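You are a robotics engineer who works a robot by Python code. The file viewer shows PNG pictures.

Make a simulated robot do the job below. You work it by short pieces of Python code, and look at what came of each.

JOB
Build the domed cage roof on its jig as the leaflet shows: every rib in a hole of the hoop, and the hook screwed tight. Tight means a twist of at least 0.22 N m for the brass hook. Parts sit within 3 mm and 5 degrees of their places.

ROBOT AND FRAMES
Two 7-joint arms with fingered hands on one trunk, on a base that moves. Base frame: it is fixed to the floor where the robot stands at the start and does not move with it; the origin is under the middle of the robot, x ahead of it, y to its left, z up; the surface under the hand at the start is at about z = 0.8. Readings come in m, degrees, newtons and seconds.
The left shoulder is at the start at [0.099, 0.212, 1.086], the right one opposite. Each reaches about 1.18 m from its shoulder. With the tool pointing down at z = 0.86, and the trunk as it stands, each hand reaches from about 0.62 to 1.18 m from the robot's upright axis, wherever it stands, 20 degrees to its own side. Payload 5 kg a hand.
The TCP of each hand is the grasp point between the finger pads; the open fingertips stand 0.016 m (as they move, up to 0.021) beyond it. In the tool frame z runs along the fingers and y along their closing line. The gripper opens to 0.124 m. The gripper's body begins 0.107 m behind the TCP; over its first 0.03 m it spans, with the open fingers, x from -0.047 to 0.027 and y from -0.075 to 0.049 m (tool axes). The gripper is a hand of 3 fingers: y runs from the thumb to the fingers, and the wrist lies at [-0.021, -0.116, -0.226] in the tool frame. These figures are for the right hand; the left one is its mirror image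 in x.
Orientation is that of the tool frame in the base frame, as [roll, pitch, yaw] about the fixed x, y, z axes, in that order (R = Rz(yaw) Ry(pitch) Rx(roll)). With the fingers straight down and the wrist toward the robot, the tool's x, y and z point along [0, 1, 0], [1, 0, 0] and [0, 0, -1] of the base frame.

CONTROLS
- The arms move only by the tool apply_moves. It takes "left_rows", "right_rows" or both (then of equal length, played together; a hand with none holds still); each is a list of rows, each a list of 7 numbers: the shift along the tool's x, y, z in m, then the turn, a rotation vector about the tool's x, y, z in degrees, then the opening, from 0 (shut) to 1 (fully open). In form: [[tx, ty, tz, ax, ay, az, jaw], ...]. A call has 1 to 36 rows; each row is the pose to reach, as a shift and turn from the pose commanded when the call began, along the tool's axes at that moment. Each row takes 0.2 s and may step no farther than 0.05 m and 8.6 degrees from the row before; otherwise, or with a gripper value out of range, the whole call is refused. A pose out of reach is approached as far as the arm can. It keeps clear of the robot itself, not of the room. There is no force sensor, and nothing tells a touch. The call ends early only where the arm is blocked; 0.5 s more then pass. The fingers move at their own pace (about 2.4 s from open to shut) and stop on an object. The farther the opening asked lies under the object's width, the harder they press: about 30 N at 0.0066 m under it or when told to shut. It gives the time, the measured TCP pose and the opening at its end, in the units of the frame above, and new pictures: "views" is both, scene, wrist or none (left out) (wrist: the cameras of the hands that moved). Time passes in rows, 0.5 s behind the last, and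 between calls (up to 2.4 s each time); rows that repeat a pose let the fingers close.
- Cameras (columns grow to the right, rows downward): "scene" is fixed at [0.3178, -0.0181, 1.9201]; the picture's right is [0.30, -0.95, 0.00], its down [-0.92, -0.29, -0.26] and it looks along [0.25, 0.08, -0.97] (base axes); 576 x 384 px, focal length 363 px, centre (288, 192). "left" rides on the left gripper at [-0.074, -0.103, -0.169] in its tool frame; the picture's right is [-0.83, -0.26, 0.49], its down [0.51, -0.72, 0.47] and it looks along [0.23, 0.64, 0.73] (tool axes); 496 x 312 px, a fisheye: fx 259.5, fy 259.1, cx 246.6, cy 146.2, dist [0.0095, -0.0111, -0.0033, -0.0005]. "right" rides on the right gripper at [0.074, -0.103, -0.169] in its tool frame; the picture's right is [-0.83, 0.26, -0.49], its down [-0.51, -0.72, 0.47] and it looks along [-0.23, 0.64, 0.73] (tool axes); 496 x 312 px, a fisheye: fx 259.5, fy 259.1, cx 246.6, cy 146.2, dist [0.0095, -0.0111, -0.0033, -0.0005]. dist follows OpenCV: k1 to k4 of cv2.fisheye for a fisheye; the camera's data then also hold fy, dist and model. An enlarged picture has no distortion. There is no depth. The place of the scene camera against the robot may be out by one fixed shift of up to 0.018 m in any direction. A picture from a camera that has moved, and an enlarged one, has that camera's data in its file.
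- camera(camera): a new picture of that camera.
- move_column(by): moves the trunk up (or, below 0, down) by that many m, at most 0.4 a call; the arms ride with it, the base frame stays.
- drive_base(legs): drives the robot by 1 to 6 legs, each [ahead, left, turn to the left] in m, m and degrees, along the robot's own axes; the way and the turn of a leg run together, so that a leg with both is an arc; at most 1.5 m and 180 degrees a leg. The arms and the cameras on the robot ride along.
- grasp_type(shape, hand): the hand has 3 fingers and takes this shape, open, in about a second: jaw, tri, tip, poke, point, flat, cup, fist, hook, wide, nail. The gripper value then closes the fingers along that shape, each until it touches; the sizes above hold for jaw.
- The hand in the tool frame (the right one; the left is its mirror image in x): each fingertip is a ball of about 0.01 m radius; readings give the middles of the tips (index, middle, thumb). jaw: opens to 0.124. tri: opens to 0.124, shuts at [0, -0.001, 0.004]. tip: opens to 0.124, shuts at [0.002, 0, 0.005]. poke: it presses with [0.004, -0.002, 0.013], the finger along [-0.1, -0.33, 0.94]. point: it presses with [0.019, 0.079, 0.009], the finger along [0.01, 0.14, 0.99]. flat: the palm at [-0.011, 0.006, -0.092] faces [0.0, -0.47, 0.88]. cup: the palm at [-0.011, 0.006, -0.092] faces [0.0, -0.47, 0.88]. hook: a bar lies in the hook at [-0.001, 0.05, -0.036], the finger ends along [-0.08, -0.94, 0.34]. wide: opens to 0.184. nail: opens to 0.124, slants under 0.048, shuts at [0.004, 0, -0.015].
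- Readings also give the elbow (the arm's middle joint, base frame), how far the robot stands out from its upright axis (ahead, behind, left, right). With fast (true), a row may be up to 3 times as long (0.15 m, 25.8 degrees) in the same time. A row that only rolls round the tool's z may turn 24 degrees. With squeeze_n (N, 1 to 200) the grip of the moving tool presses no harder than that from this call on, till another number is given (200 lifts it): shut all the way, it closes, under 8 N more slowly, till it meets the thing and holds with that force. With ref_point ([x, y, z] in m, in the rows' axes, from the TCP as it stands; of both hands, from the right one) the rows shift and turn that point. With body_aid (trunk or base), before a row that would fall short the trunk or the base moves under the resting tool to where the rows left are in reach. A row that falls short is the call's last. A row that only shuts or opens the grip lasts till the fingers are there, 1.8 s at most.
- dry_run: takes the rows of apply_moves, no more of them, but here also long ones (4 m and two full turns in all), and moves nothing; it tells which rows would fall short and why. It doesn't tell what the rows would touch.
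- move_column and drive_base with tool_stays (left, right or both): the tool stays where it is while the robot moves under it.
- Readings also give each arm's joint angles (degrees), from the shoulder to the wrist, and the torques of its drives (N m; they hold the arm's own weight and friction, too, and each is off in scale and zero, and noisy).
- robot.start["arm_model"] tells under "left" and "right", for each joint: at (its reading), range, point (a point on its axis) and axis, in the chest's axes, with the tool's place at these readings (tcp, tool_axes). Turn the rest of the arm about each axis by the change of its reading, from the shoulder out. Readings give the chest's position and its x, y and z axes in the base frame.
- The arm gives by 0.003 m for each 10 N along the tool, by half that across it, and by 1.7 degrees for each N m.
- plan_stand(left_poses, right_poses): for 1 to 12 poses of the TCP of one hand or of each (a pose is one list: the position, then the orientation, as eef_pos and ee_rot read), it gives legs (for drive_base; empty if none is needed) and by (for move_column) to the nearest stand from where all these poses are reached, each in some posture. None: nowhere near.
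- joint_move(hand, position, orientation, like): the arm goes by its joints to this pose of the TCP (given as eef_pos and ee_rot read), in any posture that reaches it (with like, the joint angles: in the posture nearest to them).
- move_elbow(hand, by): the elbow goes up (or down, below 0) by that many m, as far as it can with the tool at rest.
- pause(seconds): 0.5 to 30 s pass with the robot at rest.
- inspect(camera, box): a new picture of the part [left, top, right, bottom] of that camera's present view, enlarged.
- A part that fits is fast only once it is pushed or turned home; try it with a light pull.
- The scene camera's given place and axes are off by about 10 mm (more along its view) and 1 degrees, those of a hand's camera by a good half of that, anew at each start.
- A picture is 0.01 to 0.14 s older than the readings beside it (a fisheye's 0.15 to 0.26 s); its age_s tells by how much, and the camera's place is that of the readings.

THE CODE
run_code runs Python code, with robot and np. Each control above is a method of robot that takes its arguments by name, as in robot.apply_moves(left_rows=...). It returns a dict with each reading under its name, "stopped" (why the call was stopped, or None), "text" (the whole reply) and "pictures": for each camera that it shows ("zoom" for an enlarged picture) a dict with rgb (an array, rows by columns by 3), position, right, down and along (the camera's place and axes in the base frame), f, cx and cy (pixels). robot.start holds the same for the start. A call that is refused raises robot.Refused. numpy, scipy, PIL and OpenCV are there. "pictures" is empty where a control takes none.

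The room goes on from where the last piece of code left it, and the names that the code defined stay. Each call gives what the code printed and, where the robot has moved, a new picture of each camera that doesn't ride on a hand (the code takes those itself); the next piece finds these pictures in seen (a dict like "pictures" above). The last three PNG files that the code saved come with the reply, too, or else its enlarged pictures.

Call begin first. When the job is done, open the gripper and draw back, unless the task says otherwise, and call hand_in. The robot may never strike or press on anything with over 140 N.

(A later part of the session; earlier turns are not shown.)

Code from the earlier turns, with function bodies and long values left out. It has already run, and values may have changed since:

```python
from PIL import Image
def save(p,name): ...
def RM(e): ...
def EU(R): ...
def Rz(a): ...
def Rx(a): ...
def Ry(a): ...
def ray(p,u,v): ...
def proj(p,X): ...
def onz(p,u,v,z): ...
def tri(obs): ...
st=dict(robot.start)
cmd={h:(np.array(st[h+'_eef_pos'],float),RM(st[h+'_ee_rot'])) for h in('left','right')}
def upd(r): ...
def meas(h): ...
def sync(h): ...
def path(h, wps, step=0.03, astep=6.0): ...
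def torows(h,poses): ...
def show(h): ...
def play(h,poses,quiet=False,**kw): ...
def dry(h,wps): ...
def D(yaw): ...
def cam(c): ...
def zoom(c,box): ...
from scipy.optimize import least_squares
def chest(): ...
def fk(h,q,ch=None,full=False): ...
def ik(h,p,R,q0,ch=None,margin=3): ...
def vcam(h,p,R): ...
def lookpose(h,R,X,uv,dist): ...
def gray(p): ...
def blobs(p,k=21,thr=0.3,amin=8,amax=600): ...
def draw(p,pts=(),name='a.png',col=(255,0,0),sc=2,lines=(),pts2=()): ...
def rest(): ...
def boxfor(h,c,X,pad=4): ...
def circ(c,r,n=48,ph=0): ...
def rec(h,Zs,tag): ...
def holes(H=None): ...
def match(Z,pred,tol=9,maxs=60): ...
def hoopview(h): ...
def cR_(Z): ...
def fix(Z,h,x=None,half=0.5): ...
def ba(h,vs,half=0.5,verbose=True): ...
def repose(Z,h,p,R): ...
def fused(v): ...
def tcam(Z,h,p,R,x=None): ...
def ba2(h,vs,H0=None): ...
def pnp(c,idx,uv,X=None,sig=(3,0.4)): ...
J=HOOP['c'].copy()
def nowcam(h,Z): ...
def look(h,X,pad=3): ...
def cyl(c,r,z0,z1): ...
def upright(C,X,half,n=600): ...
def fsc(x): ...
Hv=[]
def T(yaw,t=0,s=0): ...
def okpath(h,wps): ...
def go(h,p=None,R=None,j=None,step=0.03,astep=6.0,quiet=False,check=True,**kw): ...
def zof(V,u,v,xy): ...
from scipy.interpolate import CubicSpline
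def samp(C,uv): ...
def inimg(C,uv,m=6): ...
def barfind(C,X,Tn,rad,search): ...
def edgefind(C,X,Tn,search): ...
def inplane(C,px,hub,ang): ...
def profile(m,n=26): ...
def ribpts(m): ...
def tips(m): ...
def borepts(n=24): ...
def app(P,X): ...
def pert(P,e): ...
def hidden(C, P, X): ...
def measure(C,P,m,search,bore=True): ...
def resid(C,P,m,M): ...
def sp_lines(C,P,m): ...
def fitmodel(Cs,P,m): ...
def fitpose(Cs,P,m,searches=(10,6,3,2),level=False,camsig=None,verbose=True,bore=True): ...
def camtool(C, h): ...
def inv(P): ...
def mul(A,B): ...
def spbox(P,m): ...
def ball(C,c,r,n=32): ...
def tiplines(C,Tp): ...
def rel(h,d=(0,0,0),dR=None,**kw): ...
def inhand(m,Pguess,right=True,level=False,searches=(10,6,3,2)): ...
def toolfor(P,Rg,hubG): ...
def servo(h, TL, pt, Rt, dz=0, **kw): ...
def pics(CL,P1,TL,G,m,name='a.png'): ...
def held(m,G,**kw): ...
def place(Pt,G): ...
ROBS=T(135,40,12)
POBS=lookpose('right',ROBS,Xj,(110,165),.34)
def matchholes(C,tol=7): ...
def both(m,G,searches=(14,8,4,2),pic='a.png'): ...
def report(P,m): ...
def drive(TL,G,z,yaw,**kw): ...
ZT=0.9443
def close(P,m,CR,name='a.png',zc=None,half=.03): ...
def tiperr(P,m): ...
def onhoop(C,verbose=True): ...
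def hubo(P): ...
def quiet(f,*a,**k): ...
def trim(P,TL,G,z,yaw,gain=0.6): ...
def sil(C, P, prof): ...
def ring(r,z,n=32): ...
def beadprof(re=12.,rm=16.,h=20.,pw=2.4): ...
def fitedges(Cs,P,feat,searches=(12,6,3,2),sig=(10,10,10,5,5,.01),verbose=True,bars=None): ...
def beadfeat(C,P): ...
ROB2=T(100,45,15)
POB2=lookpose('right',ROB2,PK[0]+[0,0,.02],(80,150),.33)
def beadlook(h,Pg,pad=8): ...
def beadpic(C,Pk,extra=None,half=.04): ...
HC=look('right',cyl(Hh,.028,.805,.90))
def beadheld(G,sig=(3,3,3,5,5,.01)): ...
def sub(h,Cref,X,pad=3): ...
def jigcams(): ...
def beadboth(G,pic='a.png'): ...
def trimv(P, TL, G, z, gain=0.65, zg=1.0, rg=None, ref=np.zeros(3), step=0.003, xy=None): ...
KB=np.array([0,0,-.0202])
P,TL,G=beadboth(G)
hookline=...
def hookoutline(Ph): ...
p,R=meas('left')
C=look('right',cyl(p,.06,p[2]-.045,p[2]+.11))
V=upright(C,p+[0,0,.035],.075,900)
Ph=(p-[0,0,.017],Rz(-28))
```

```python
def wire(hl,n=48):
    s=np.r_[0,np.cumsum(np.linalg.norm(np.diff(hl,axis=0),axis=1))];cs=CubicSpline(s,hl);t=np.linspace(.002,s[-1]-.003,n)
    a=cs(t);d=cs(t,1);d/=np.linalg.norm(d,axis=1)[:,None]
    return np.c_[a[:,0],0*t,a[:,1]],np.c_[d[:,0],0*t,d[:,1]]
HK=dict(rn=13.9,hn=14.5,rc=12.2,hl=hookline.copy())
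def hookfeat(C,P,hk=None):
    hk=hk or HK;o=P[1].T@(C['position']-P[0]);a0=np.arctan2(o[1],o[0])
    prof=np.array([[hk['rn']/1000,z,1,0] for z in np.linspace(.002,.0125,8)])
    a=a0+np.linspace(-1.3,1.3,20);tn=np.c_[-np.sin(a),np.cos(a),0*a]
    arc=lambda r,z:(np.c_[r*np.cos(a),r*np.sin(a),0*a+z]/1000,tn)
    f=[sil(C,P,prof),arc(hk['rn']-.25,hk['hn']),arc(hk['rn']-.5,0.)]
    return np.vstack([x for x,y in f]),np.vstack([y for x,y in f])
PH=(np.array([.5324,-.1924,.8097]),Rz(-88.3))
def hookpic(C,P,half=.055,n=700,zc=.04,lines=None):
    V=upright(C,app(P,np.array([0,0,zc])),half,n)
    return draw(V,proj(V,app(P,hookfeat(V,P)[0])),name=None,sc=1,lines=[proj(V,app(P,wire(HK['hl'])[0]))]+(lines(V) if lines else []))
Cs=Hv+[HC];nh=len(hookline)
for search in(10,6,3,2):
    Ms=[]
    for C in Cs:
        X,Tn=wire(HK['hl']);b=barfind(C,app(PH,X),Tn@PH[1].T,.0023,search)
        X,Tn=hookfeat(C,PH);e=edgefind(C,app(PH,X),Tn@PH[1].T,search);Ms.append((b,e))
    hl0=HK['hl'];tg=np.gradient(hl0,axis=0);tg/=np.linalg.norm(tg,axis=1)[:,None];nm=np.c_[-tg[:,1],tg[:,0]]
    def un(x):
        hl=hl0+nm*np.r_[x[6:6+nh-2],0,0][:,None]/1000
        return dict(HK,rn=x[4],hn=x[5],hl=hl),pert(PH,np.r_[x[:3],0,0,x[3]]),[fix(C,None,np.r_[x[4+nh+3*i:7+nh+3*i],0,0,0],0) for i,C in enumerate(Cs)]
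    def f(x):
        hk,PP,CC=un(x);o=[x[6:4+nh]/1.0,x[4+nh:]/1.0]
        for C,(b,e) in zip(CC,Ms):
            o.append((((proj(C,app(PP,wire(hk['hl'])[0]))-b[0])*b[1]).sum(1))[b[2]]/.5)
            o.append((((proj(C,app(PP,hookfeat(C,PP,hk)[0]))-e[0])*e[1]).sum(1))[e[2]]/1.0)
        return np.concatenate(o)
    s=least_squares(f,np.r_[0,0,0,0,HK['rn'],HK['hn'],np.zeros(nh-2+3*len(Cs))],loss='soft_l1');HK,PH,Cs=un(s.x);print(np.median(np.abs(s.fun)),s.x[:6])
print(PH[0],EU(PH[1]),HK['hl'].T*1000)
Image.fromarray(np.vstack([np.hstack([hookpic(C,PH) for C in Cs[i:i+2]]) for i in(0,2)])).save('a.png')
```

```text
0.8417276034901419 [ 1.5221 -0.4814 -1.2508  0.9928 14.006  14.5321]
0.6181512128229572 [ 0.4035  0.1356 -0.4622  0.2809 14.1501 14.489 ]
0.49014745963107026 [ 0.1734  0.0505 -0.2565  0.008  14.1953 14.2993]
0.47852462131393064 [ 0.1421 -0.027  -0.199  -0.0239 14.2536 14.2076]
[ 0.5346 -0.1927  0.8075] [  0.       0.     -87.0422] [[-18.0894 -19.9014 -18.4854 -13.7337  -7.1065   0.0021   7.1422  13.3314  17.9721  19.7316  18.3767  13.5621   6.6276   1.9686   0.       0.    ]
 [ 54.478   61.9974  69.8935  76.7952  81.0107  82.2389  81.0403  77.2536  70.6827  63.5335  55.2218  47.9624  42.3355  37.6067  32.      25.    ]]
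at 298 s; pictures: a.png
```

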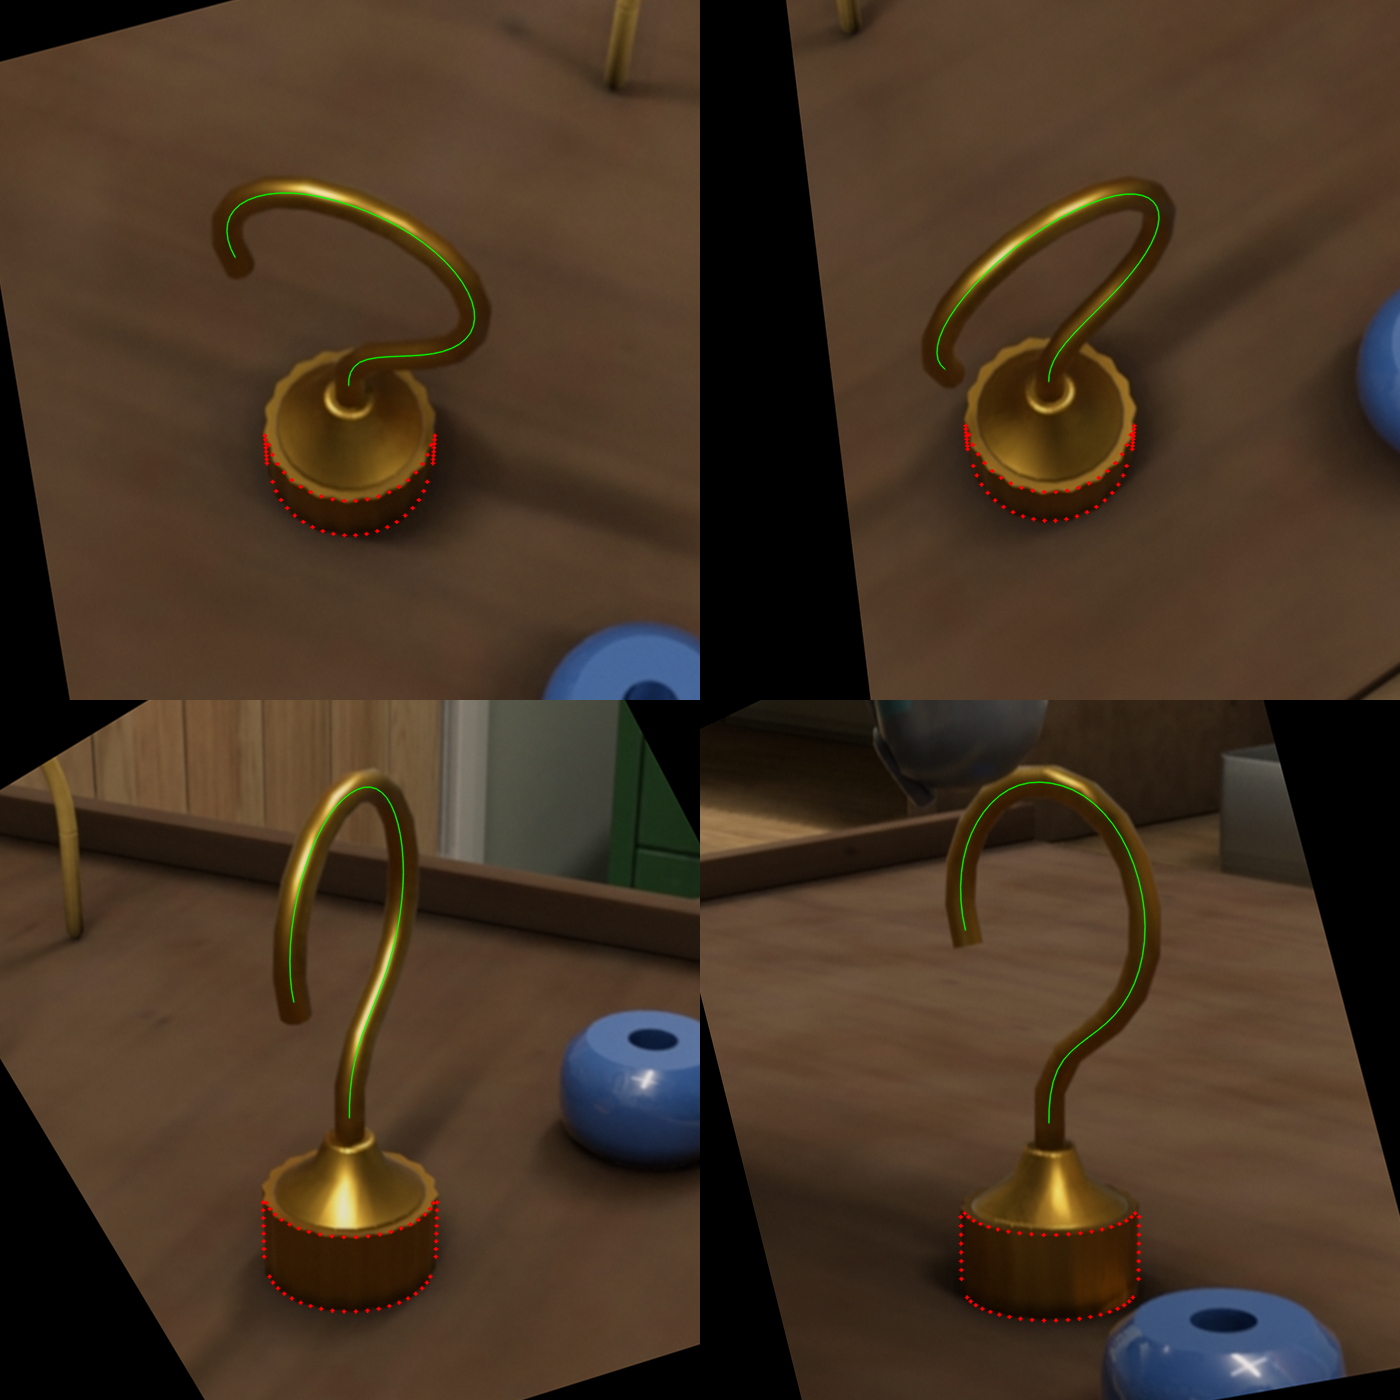

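```python
HK=dict(HK,rn=14.1,hn=14.1,hl=HK['hl']*0.993)
PH=(np.array([.5327,-.1925,.8095]),Rz(-87.2))
rel('left',[0,0,0.04])
go('right',POBS+[-0.04,-0.04,0.08],ROBS);go('right',[0.55,-0.12,1.05],T(115,32));go('right',[0.57,-0.40,1.03],T(100,35))
go('right',POB2+[0.02,0.03,0],ROB2)
Rg=D(75)
go('left',[PH[0][0],PH[0][1],0.99],Rg,j=0.40)
go('left',[PH[0][0]+.001,PH[0][1],0.92],Rg,step=.015);rest()
def hookbox(P): return app(P,np.vstack([cyl([0,0],.018,-.004,.016),cyl([0,0],.024,.05,.084)]))
def fithook(Cs,P,sig=(3,3,3,3,3,10),searches=(12,6,3,2),**k):
    X,Tn=wire(HK['hl']);return fitedges(Cs,P,hookfeat,searches=searches,sig=sig,bars=(X,Tn,.0023),**k)
CL=look('left',hookbox(PH),6);CR=look('right',hookbox(PH),6)
P1=fithook([CL,CR],PH,sig=(3,3,3,.01,.01,3));TL=camtool(CL,'left')
Image.fromarray(np.hstack([hookpic(C,P1) for C in(CL,CR)])).save('a.png')
```

```text
left t 299.0 pos [0.5748 0.3267 1.0144] rot [179.8  -0.1  62. ] gap 0.0292 | err mm [-3.4 -0.9  0.5] deg [-0.01 -0.22 -0.  ]
right t 300.3 pos [0.5888 0.1122 1.0152] rot [139.7  -8.9 142.5] gap 0.0126 | err mm [-0.4  1.1 -2.6] deg [-0.42 -0.02 -0.23]
right t 302.3 pos [ 0.5521 -0.1179  1.0494] rot [148.    0.1 114.9] gap 0.0126 | err mm [ 2.1  2.1 -0.6] deg [-0.09 -0.04 -0.1 ]
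right t 305.3 pos [ 0.5677 -0.3992  1.0304] rot [145.1   0.3  99.8] gap 0.0126 | err mm [-2.3  0.8  0.4] deg [-0.31  0.05 -0.2 ]
right t 307.2 pos [ 0.4982 -0.4334  0.895 ] rot [133.8 -10.4 110.6] gap 0.0126 | err mm [-1.3 -0.2  1.3] deg [-0.06 -0.24 -0.17]
left t 311.3 pos [ 0.53   -0.193   0.9907] rot [-179.8   -0.2   75.3] gap 0.0497 | err mm [-2.7 -0.5  0.7] deg [0.24 0.14 0.3 ]
left t 312.7 pos [ 0.5337 -0.1937  0.9217] rot [180.    0.1  75.2] gap 0.0497 | err mm [ 0.  -1.2  1.7] deg [-0.1   0.03  0.2 ]
fit [ 0.5339 -0.1928  0.8092] [  0.0056   0.0022 -87.1404] med px 0.57 inl 151 / 193
at 313 s; pictures: scene, a.png
```

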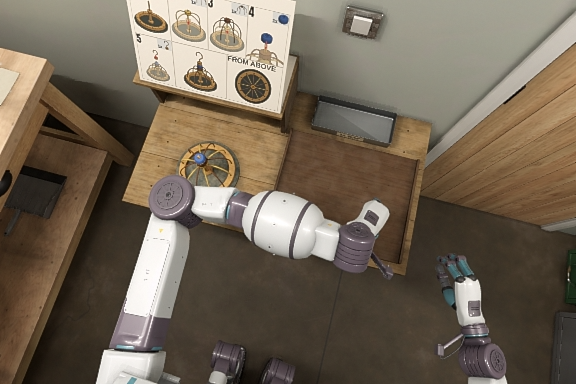

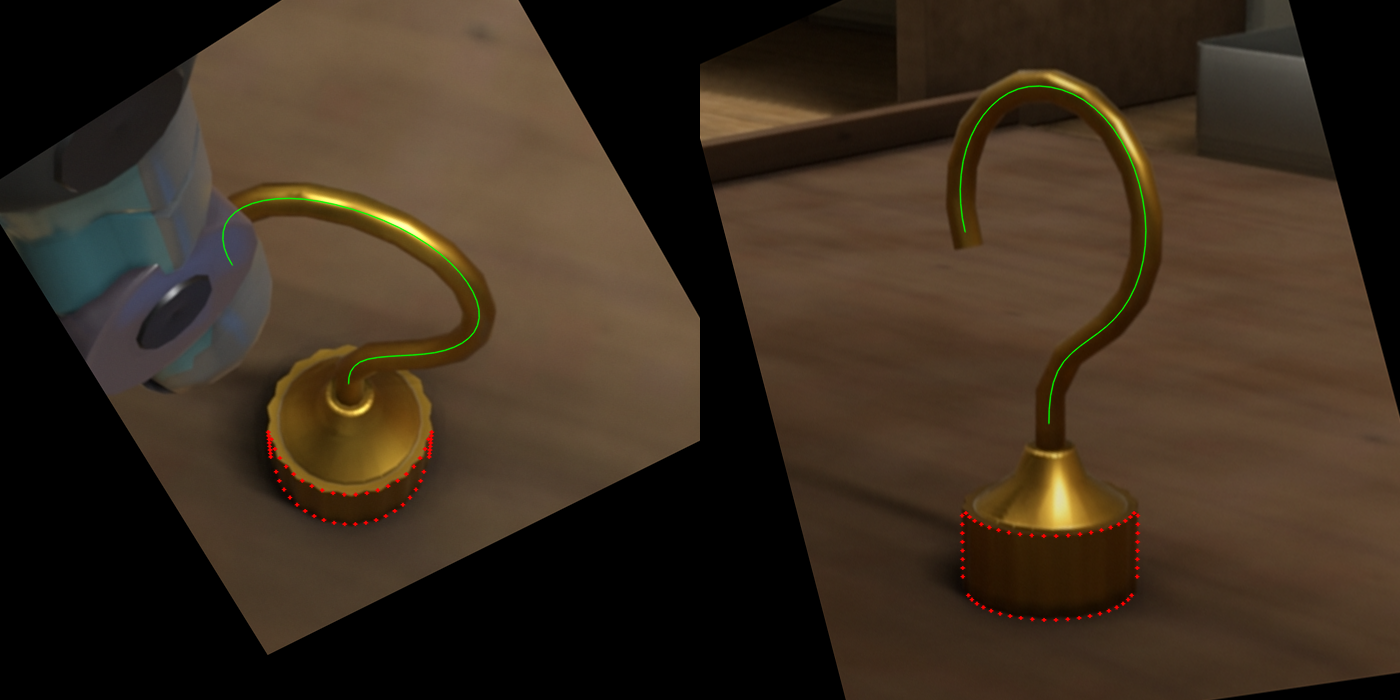

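```python
hG=np.array([0,0.0012,0.0170])
PH=P1
servo('left',TL,toolfor(P1,Rg,hG),Rg,0.005,step=0.008);rest()
go('left',j=0.33,check=False);rest()
def hookview(Pg,sig,both_=True):
    CL=look('left',hookbox(Pg),4);CR=look('right',np.vstack([hookbox(Pg),cyl(Pg[0],.04,Pg[0][2]-.004,Pg[0][2]+.02)]),4)
    P1=fithook([CL,CR],Pg,sig=sig);TL=camtool(CL,'left');G=mul(inv(TL),P1);print('in tool',G[0]*1000,G[1][:,2])
    Image.fromarray(np.hstack([hookpic(C,P1,lines=lambda V:tiplines(V,TL),n=900) for C in(CL,CR)])).save('a.png');return P1,TL,G
P1,TL,G=hookview(PH,(3,3,3,.01,.01,3));print(st['left_fingertips'])
```

```text
left t 316.1 pos [ 0.5318 -0.19    0.8315] rot [-180.    -0.1   74.7] gap 0.0497 | err mm [0.2 1.2 1.8] deg [ 0.09 -0.05 -0.15]
left t 317.7 pos [ 0.532  -0.1901  0.8315] rot [-180.    -0.1   74.7] gap 0.0404 | err mm [0.4 1.1 1.8] deg [ 0.09 -0.05 -0.15]
fit [ 0.5336 -0.1921  0.8096] [  0.0034   0.0077 -87.3801] med px 0.58 inl 116 / 167
in tool [-1.4497  2.383  21.9989] [ 0.0016 -0.     -1.    ]
[[-0.0122, 0.0302, 0.0063], [0.0122, 0.0299, 0.0049], [0.0002, -0.0309, 0.0028]]
at 318 s; pictures: scene, a.png
```

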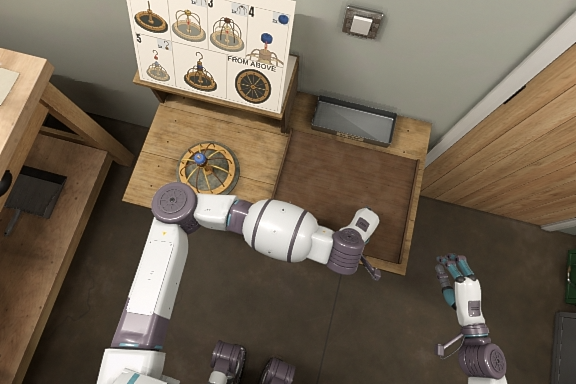

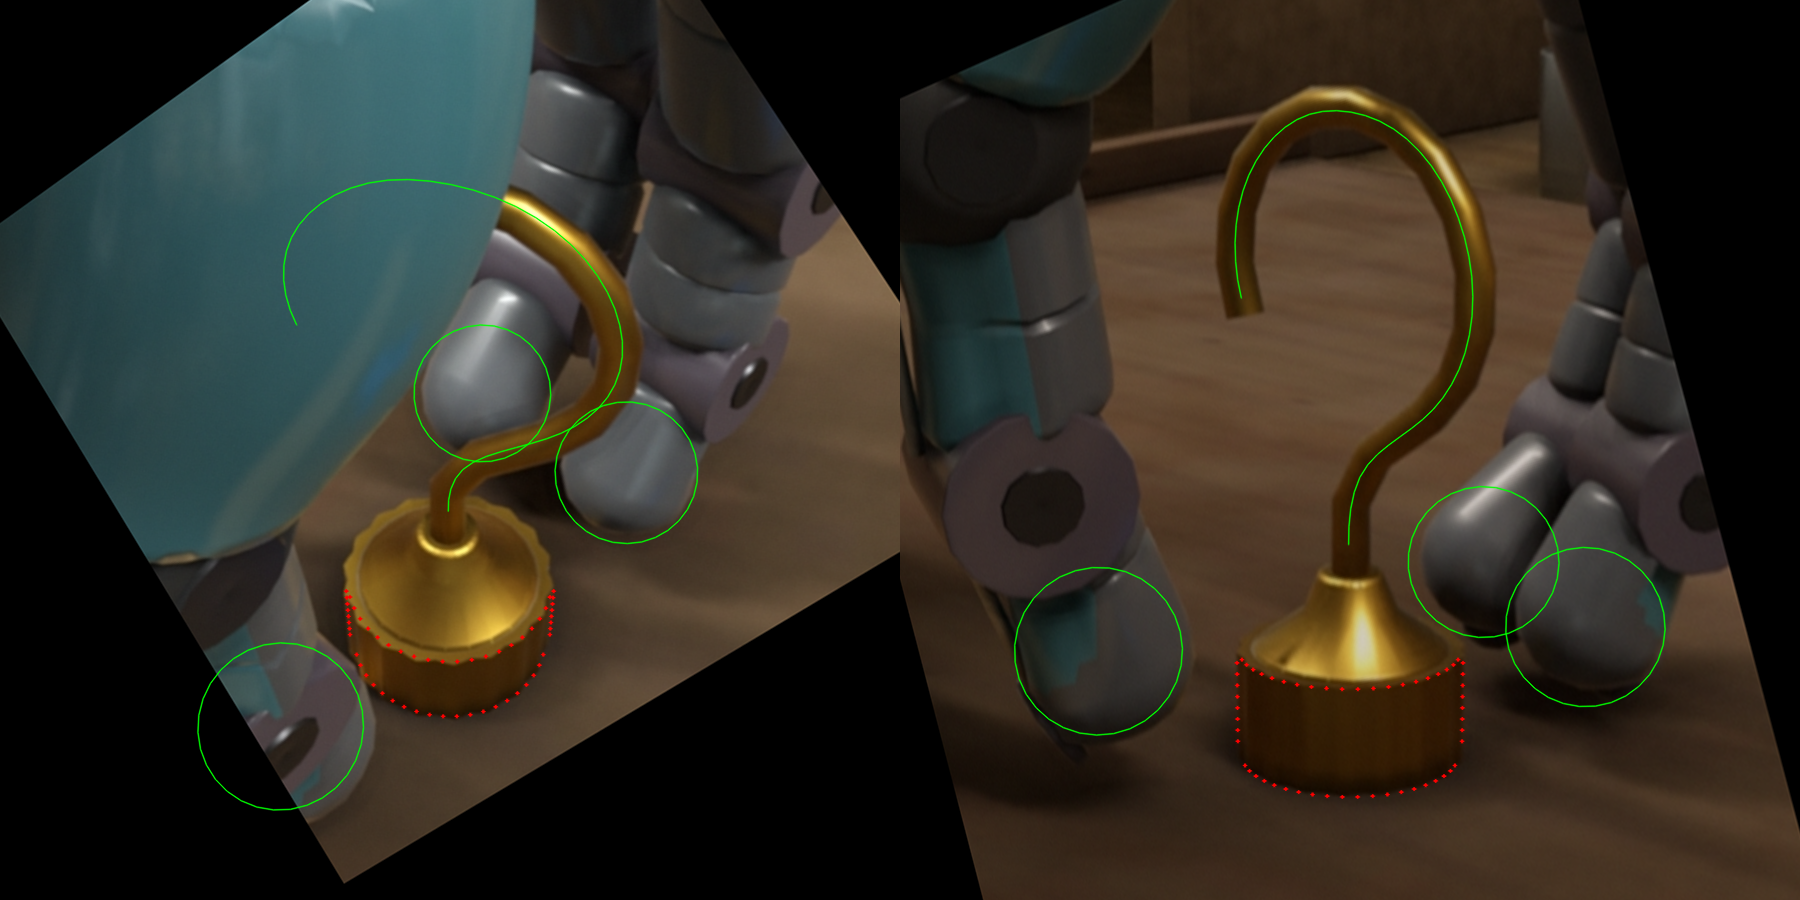

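```python
Rg=T(75,1.5);hG=np.array([0,0.0008,0.0167])
e=toolfor(P1,Rg,hG)-TL[0];print(e*1000);go('left',cmd['left'][0]+e*[.75,.75,1],Rg@TL[1].T@cmd['left'][1],step=0.0015);rest()
P1,TL,G=hookview(P1,(3,3,3,.01,.01,3))
if G[0][2]>0.0174:
    rel('left',[0,0,-(G[0][2]-0.0168)]);rest();P1,TL,G=hookview(P1,(3,3,3,.01,.01,3))
go('left',j=0.0,check=False,squeeze_n=12);rest();rest();print(st['left_finger_gap'],st['left_fingertips'])
P1,TL,G=hookview(P1,(3,3,3,3,3,5))
rel('left',[0,0,0.02],step=0.004);rest()
P1,TL,G=hookview(mul(meas('left'),G),(3,3,3,3,3,5))
```

```text
[ 0.7308 -1.6694 -5.3282]
left t 319.2 pos [ 0.5326 -0.1928  0.8249] rot [178.4   0.1  75.2] gap 0.0414 | err mm [ 0.5 -0.3  0.6] deg [-0.03 -0.12  0.04]
fit [ 0.5334 -0.1922  0.8098] [  0.0032   0.0069 -87.1687] med px 0.58 inl 141 / 178
in tool [ 0.2918  1.4276 16.639 ] [-0.0027  0.0273 -0.9996]
left t 321.2 pos [ 0.5327 -0.1926  0.8247] rot [178.4   0.1  75.2] gap 0.0203 | err mm [ 0.6 -0.1  0.4] deg [-0.03 -0.12  0.04]
0.0187 [[-0.0125, 0.018, 0.0048], [0.0128, 0.0181, 0.0053], [-0.0014, -0.0205, 0.0034]]
fit [ 0.5331 -0.1924  0.8097] [  0.1498   0.0907 -82.9678] med px 0.44 inl 105 / 135
in tool [-0.0227  1.1887 16.3147] [-0.0048  0.0259 -0.9997]
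left t 323.6 pos [ 0.5322 -0.193   0.846 ] rot [178.4   0.1  75.2] gap 0.0168 | err mm [ 0.1 -0.5  1.7] deg [-0.03 -0.12  0.04]
fit [ 0.5346 -0.1931  0.8289] [ -0.2584  -0.6408 -83.7804] med px 0.57 inl 101 / 133
in tool [-0.0606  1.5413 17.1332] [ 0.0099  0.0292 -0.9995]
at 324 s; pictures: scene, a.png
```

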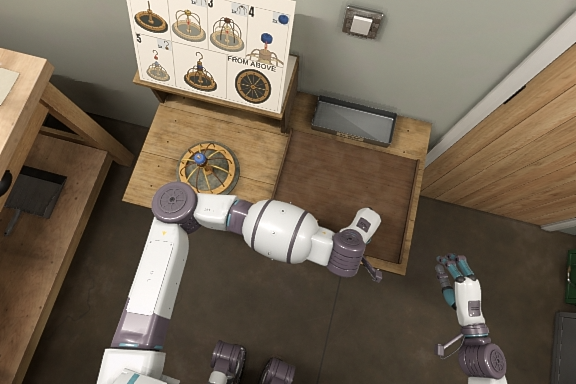

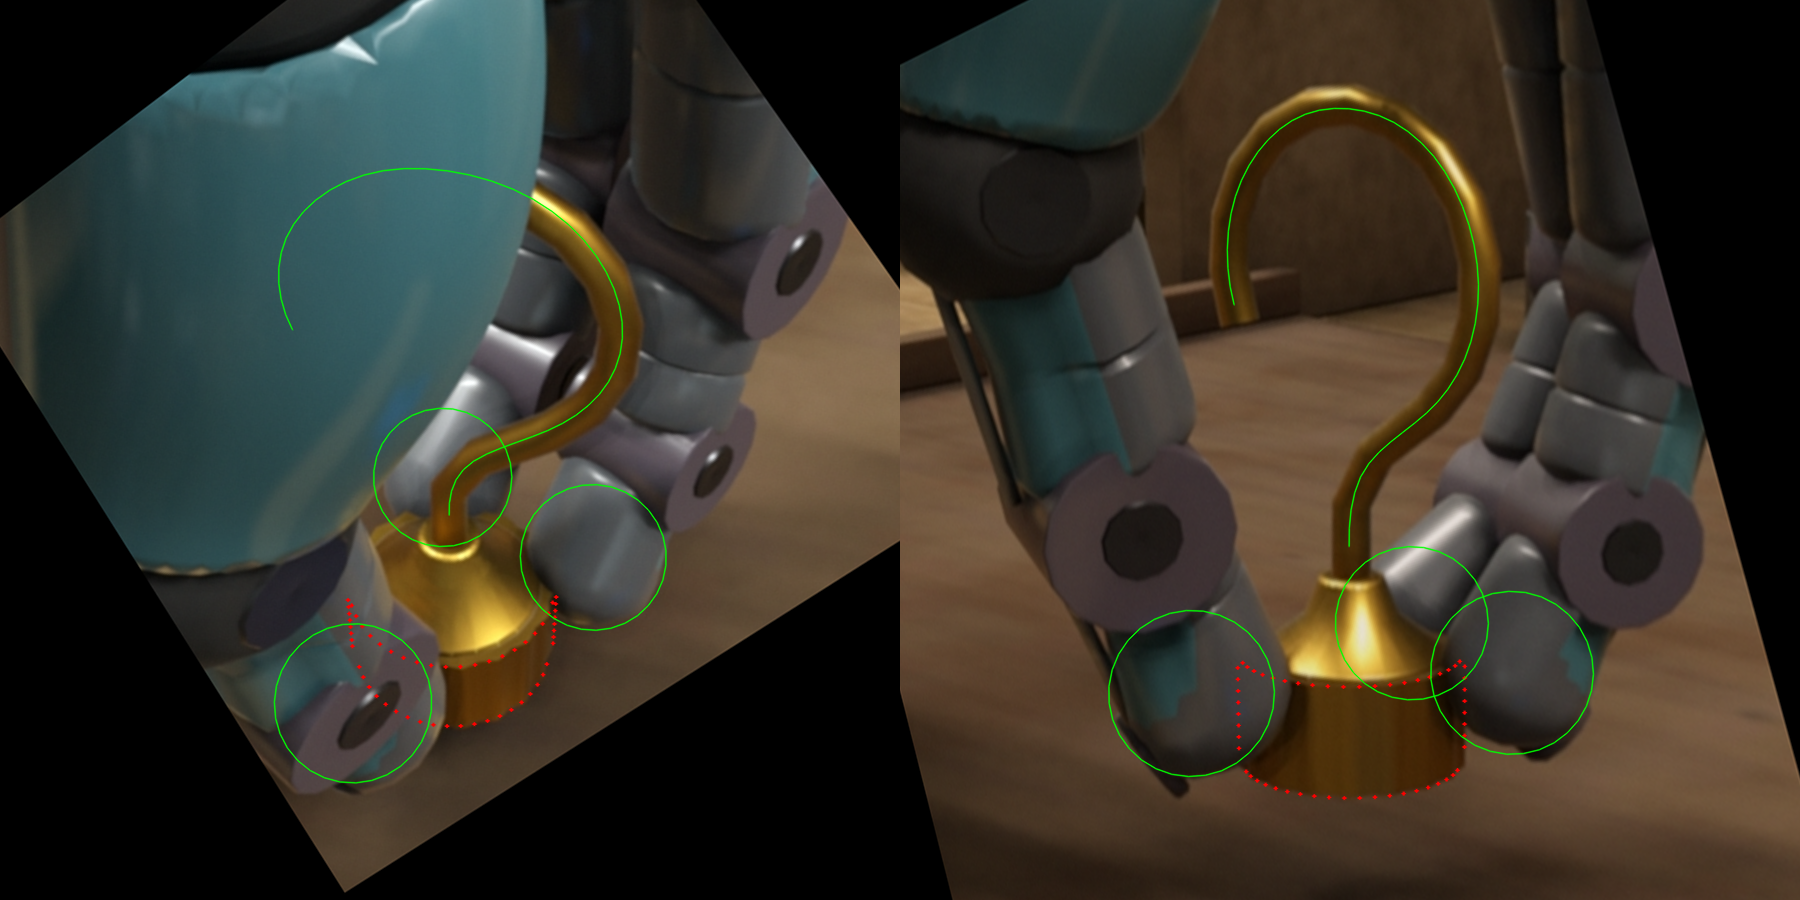

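```python
for i in range(2):
    upd(robot.pause(seconds=1.5));print(st['left_finger_gap'],st['left_fingertips'])
    P1,TL,G=hookview(P1,(3,3,3,3,3,5))
```

```text
0.0167 [[-0.0129, 0.0173, 0.0048], [0.0128, 0.0181, 0.0053], [0.0002, -0.0201, 0.0041]]
fit [ 0.535  -0.1929  0.8287] [ -0.1222  -0.5906 -83.7131] med px 0.58 inl 100 / 137
in tool [ 0.1438  1.8237 17.3691] [ 0.0082  0.0273 -0.9996]
0.0167 [[-0.0129, 0.0173, 0.0048], [0.0128, 0.0181, 0.0053], [0.0002, -0.0201, 0.0041]]
fit [ 0.5349 -0.193   0.8288] [ -0.1396  -0.6355 -83.765 ] med px 0.53 inl 100 / 136
in tool [ 0.0238  1.7343 17.3272] [ 0.009   0.0273 -0.9996]
at 327 s; pictures: scene, a.png
```

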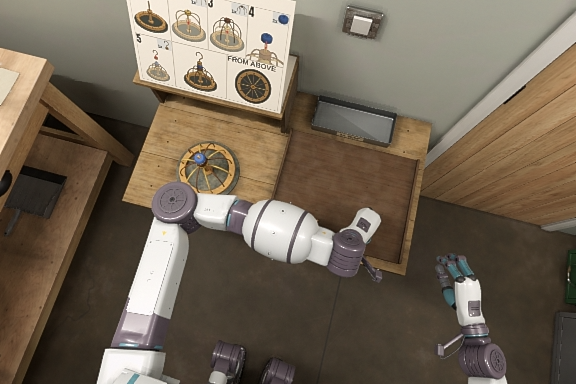

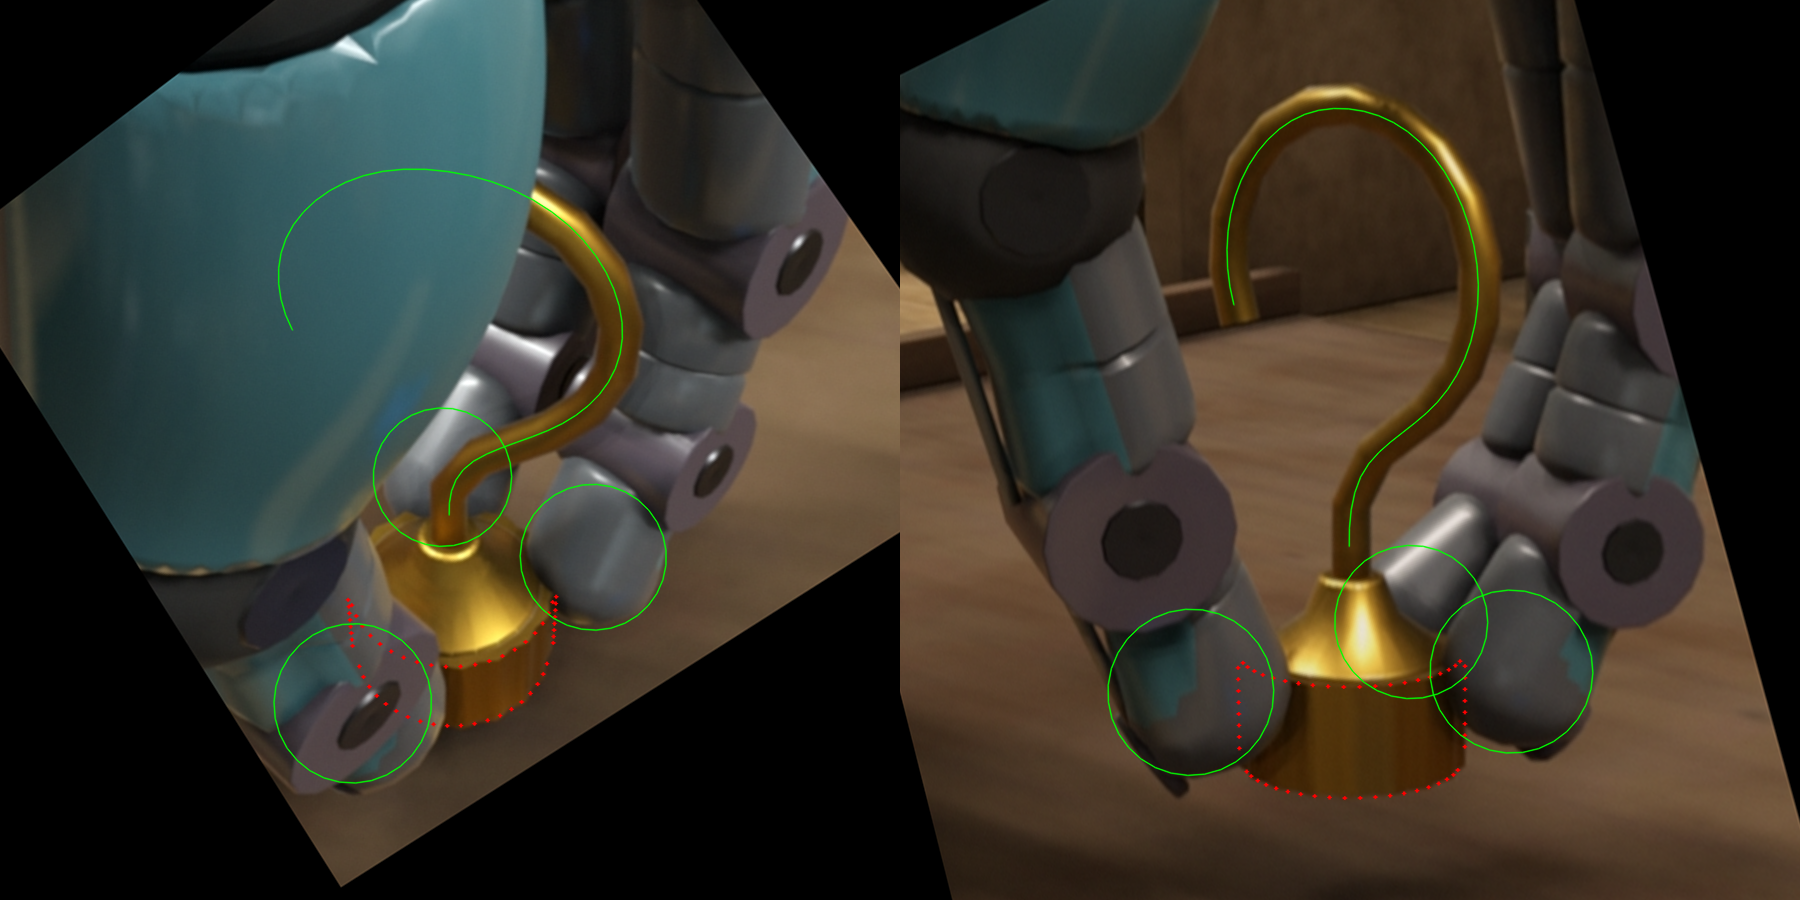

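```python
rel('left',[0,0,0.155],step=0.012)
go('left',[J[0],J[1],1.0],T(80,1.5),step=0.02);rest()
go('right',[0.55,-0.40,1.03],T(100,35));go('right',[0.55,-0.12,1.05],T(115,32));go('right',POBS+[-0.03,-0.03,0.07],ROBS);go('right',POBS,ROBS,step=.02);rest()
def hookboth(G,pic='a.png',sig=(3,3,3,3,3,10),searches=(14,8,4,2),Pg=None,verbose=True):
    CLj,CRj=quiet(jigcams);TL=camtool(CLj,'left');Pg=mul(TL,G) if Pg is None else Pg
    X=np.vstack([hookbox(Pg),cyl(J,.02,.93,.945)])
    CL=sub('left',CLj,X);CR=sub('right',CRj,X)
    P=fithook([CL,CR],Pg,sig=sig,searches=searches,verbose=verbose);G=mul(inv(TL),P)
    if verbose: print('nut off',(P[0]-J)[:2]*1000,'z',round(P[0][2],4),'tilt',np.degrees(P[1][:2,2]),'yaw',round(EU(P[1])[2],1),'| in tool',G[0]*1000,G[1][:,2])
    if pic: Image.fromarray(np.hstack([hookpic(C,P,.06,900,.035,lambda V:[proj(V,circ([J[0],J[1],ZT-.001],.004))]) for C in(CL,CR)])).save(pic)
    global lastC;lastC=(CLj,CRj,CL,CR)
    return P,TL,G
P,TL,G=hookboth(G)
trimv(P,TL,G,ZT+0.008,1.0,step=.006);rest()
P,TL,G=hookboth(G)
```

```text
left t 330.0 pos [ 0.53   -0.1924  1.0002] rot [178.4   0.1  75.2] gap 0.0183 | err mm [-2.1  0.1  0.9] deg [-0.03 -0.12  0.04]
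left t 335.9 pos [0.5774 0.3279 1.002 ] rot [178.6   0.1  79.8] gap 0.0187 | err mm [-0.7  0.2  2. ] deg [-0.08  0.12 -0.2 ]
right t 338.0 pos [ 0.5482 -0.4027  1.032 ] rot [145.   0. 100.] gap 0.0126 | err mm [-1.8 -2.7  2. ] deg [ 0.  0. -0.]
right t 340.5 pos [ 0.5509 -0.1201  1.0483] rot [148.    0.5 114.7] gap 0.0126 | err mm [ 0.9 -0.1 -1.7] deg [-0.45 -0.21 -0.3 ]
right t 342.8 pos [0.5968 0.1178 1.0053] rot [139.9  -9.  142.5] gap 0.0126 | err mm [-2.4 -3.3 -2.5] deg [-0.51  0.18 -0.2 ]
right t 344.2 pos [0.6286 0.1506 0.9369] rot [139.8  -9.  142.5] gap 0.0126 | err mm [-0.6 -0.5 -0.9] deg [-0.43  0.12 -0.21]
fit [0.5799 0.3287 0.9831] [  0.9273   2.0323 -78.4014] med px 0.38 inl 125 / 151
nut off [1.7567 1.0048] z 0.9831 tilt [-0.4999 -2.1766] yaw -78.4 | in tool [ 1.1922  1.9623 18.5611] [-0.039   0.0272 -0.9989]
fit [0.5768 0.3276 0.9516] [ -0.9868  -1.6561 -78.1093] med px 0.43 inl 119 / 147
nut off [-1.3077 -0.1081] z 0.9516 tilt [0.6245 1.8234] yaw -78.1 | in tool [ 0.7736  1.754  18.7849] [-0.0022  0.0322 -0.9995]
at 347 s; pictures: scene, a.png
```

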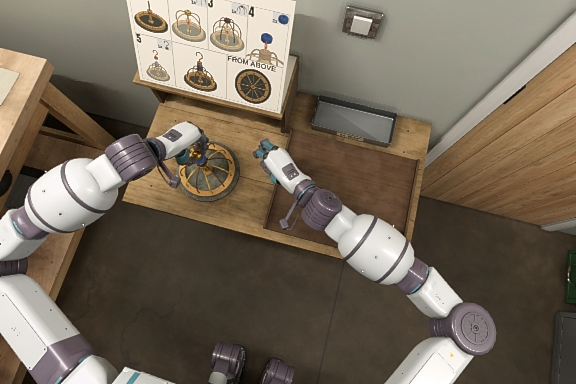

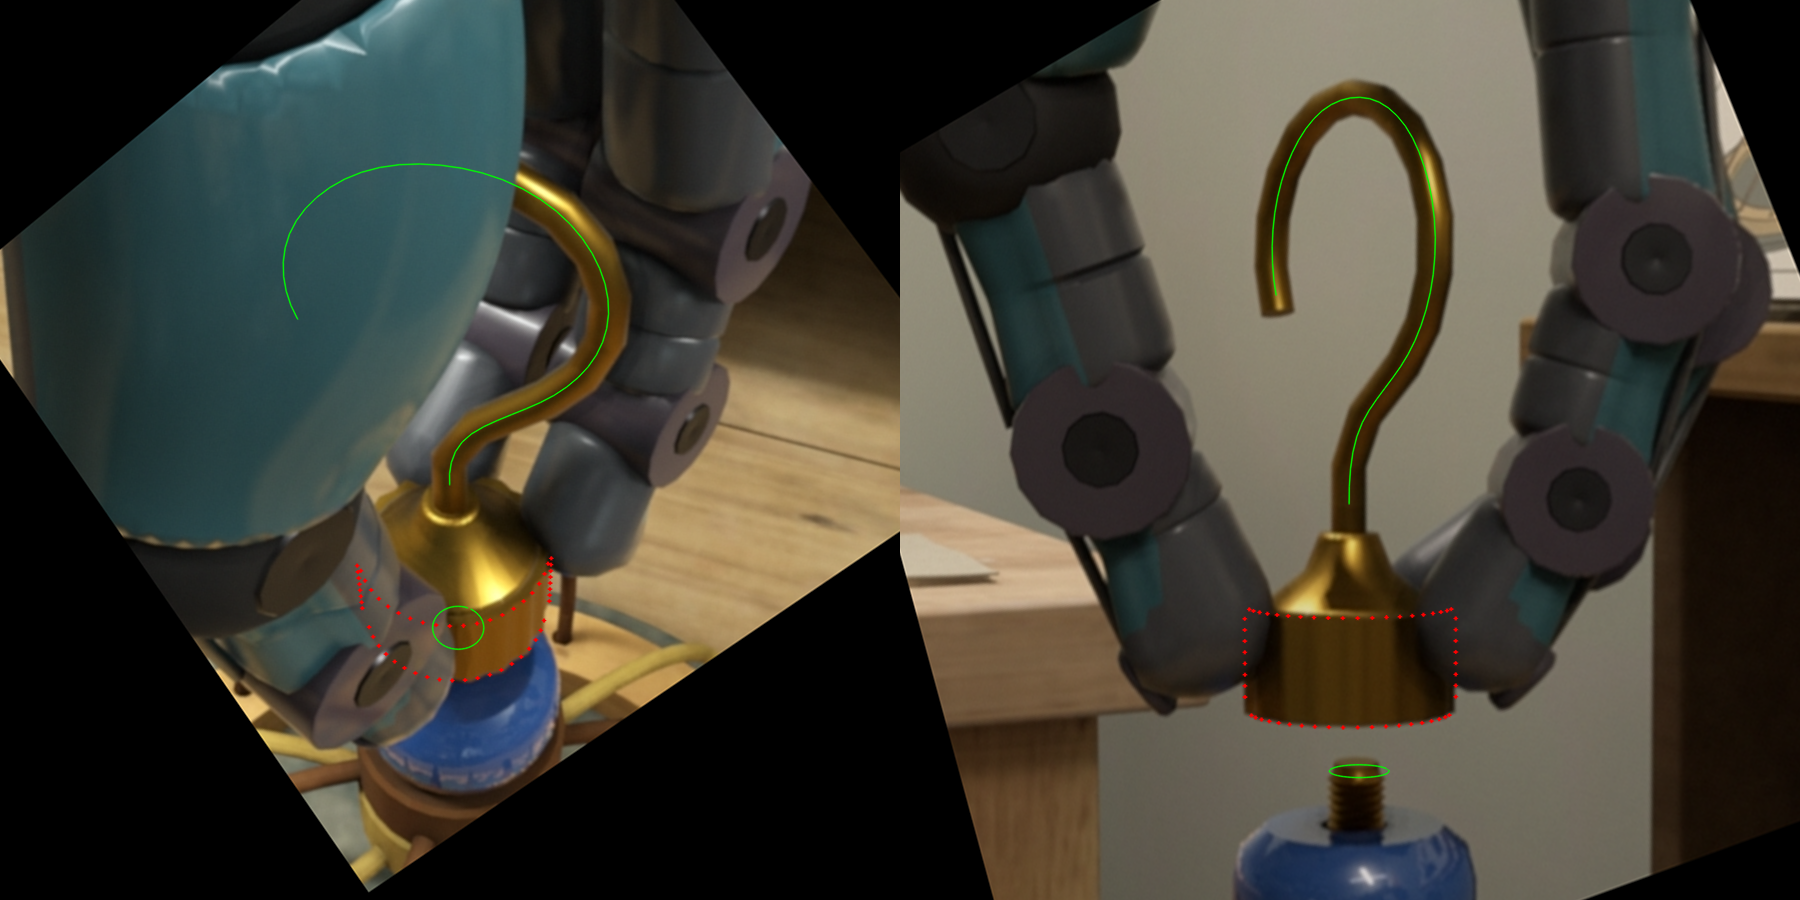

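```python
for z in(0.005,0.003,0.002):
    trimv(P,TL,G,ZT+z,0.7,rg=0.75);rest()
    P,TL,G=hookboth(G,searches=(8,4,2))
```

```text
fit [0.5774 0.3278 0.9495] [  0.0123  -0.8919 -78.7541] med px 0.49 inl 125 / 151
nut off [-0.7034  0.1054] z 0.9495 tilt [-0.186   0.8724] yaw -78.8 | in tool [ 0.9418  1.3814 18.7334] [-0.0015  0.0272 -0.9996]
fit [0.5772 0.3287 0.9479] [ -0.03    -0.0824 -78.6759] med px 0.35 inl 122 / 151
nut off [-0.9135  0.9365] z 0.9479 tilt [0.0132 0.0867] yaw -78.7 | in tool [ 0.9692  1.4218 18.7342] [-0.0021  0.0254 -0.9997]
fit [0.5778 0.3272 0.946 ] [ -0.0862  -0.0356 -78.672 ] med px 0.36 inl 123 / 152
nut off [-0.3217 -0.5139] z 0.946 tilt [0.0775 0.0518] yaw -78.7 | in tool [ 0.9517  1.3655 18.7612] [-0.0024  0.0271 -0.9996]
at 350 s; pictures: scene, a.png
```

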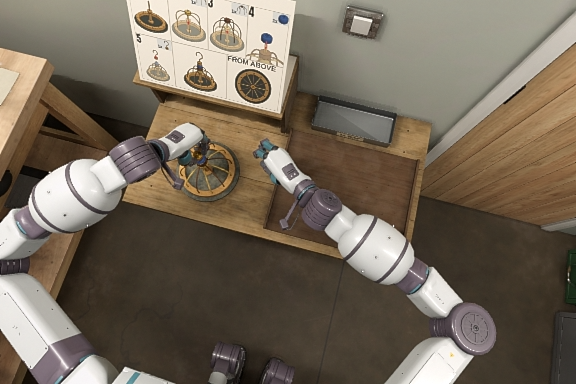

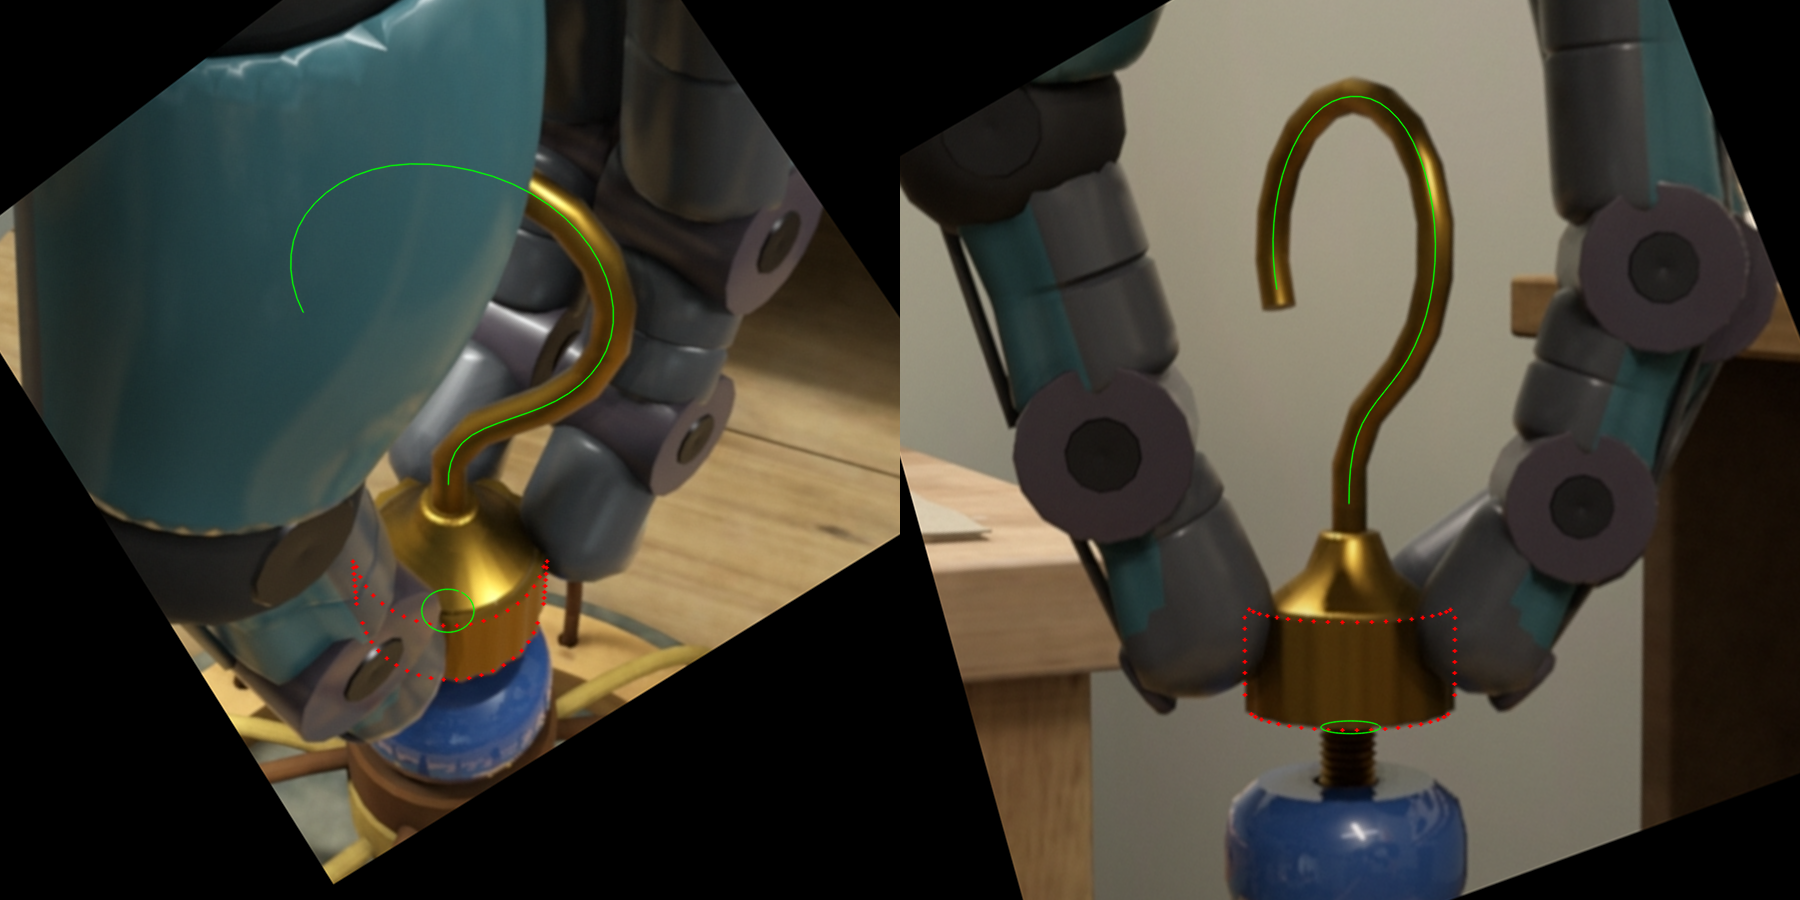

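```python
rel('left',[0.0002,0.0002,-0.002],step=0.001);rest()
P,TL,G=hookboth(G,searches=(8,4,2));print(cmd['left'][0],st['left_joint torques'])
for i in range(2):
    rel('left',[0,0,-0.0015],step=0.00075);rest()
    P,TL,G=hookboth(G,searches=(8,4,2));print(cmd['left'][0],st['left_joint torques'])
```

```text
left t 350.7 pos [0.5772 0.3265 0.9627] rot [178.7   0.2  79.8] gap 0.0169 | err mm [-1.5  0.2  1.6] deg [-0.07  0.07 -0.2 ]
fit [0.579  0.3276 0.9441] [ -0.0204  -0.0877 -78.7192] med px 0.42 inl 116 / 148
nut off [ 0.8557 -0.1036] z 0.9441 tilt [0.0029 0.09  ] yaw -78.7 | in tool [ 0.9787  1.4301 18.7714] [-0.0015  0.0258 -0.9997]
[0.5787 0.3263 0.9611] [42.74, 8.95, 24.02, -0.64, -1.0, 1.05, -0.54]
left t 351.9 pos [0.5779 0.3274 0.9615] rot [178.7   0.2  79.8] gap 0.0169 | err mm [-0.8  1.1  1.9] deg [-0.07  0.07 -0.2 ]
fit [0.5781 0.3275 0.9426] [  0.011   -0.3397 -78.553 ] med px 0.38 inl 123 / 147
nut off [-0.0491 -0.2288] z 0.9426 tilt [-0.0782  0.3308] yaw -78.6 | in tool [ 0.903   1.1463 18.8377] [ 0.0027  0.0243 -0.9997]
[0.5787 0.3263 0.9596] [41.92, 9.57, 24.04, -0.52, -1.28, 1.2, -0.57]
left t 353.2 pos [0.5752 0.3267 0.9586] rot [178.7   0.2  79.8] gap 0.0175 | err mm [-3.5  0.4  0.5] deg [-0.07  0.07 -0.2 ]
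fit [0.5777 0.3274 0.9409] [  0.2246   0.052  -78.5643] med px 0.42 inl 126 / 151
nut off [-0.478  -0.2982] z 0.9409 tilt [-0.2098 -0.0954] yaw -78.6 | in tool [ 0.9799  0.714  18.539 ] [-0.0048  0.0222 -0.9997]
[0.5787 0.3263 0.9581] [44.11, 9.64, 25.2, -2.12, -2.14, 1.37, -0.58]
at 354 s; pictures: scene, a.png
```

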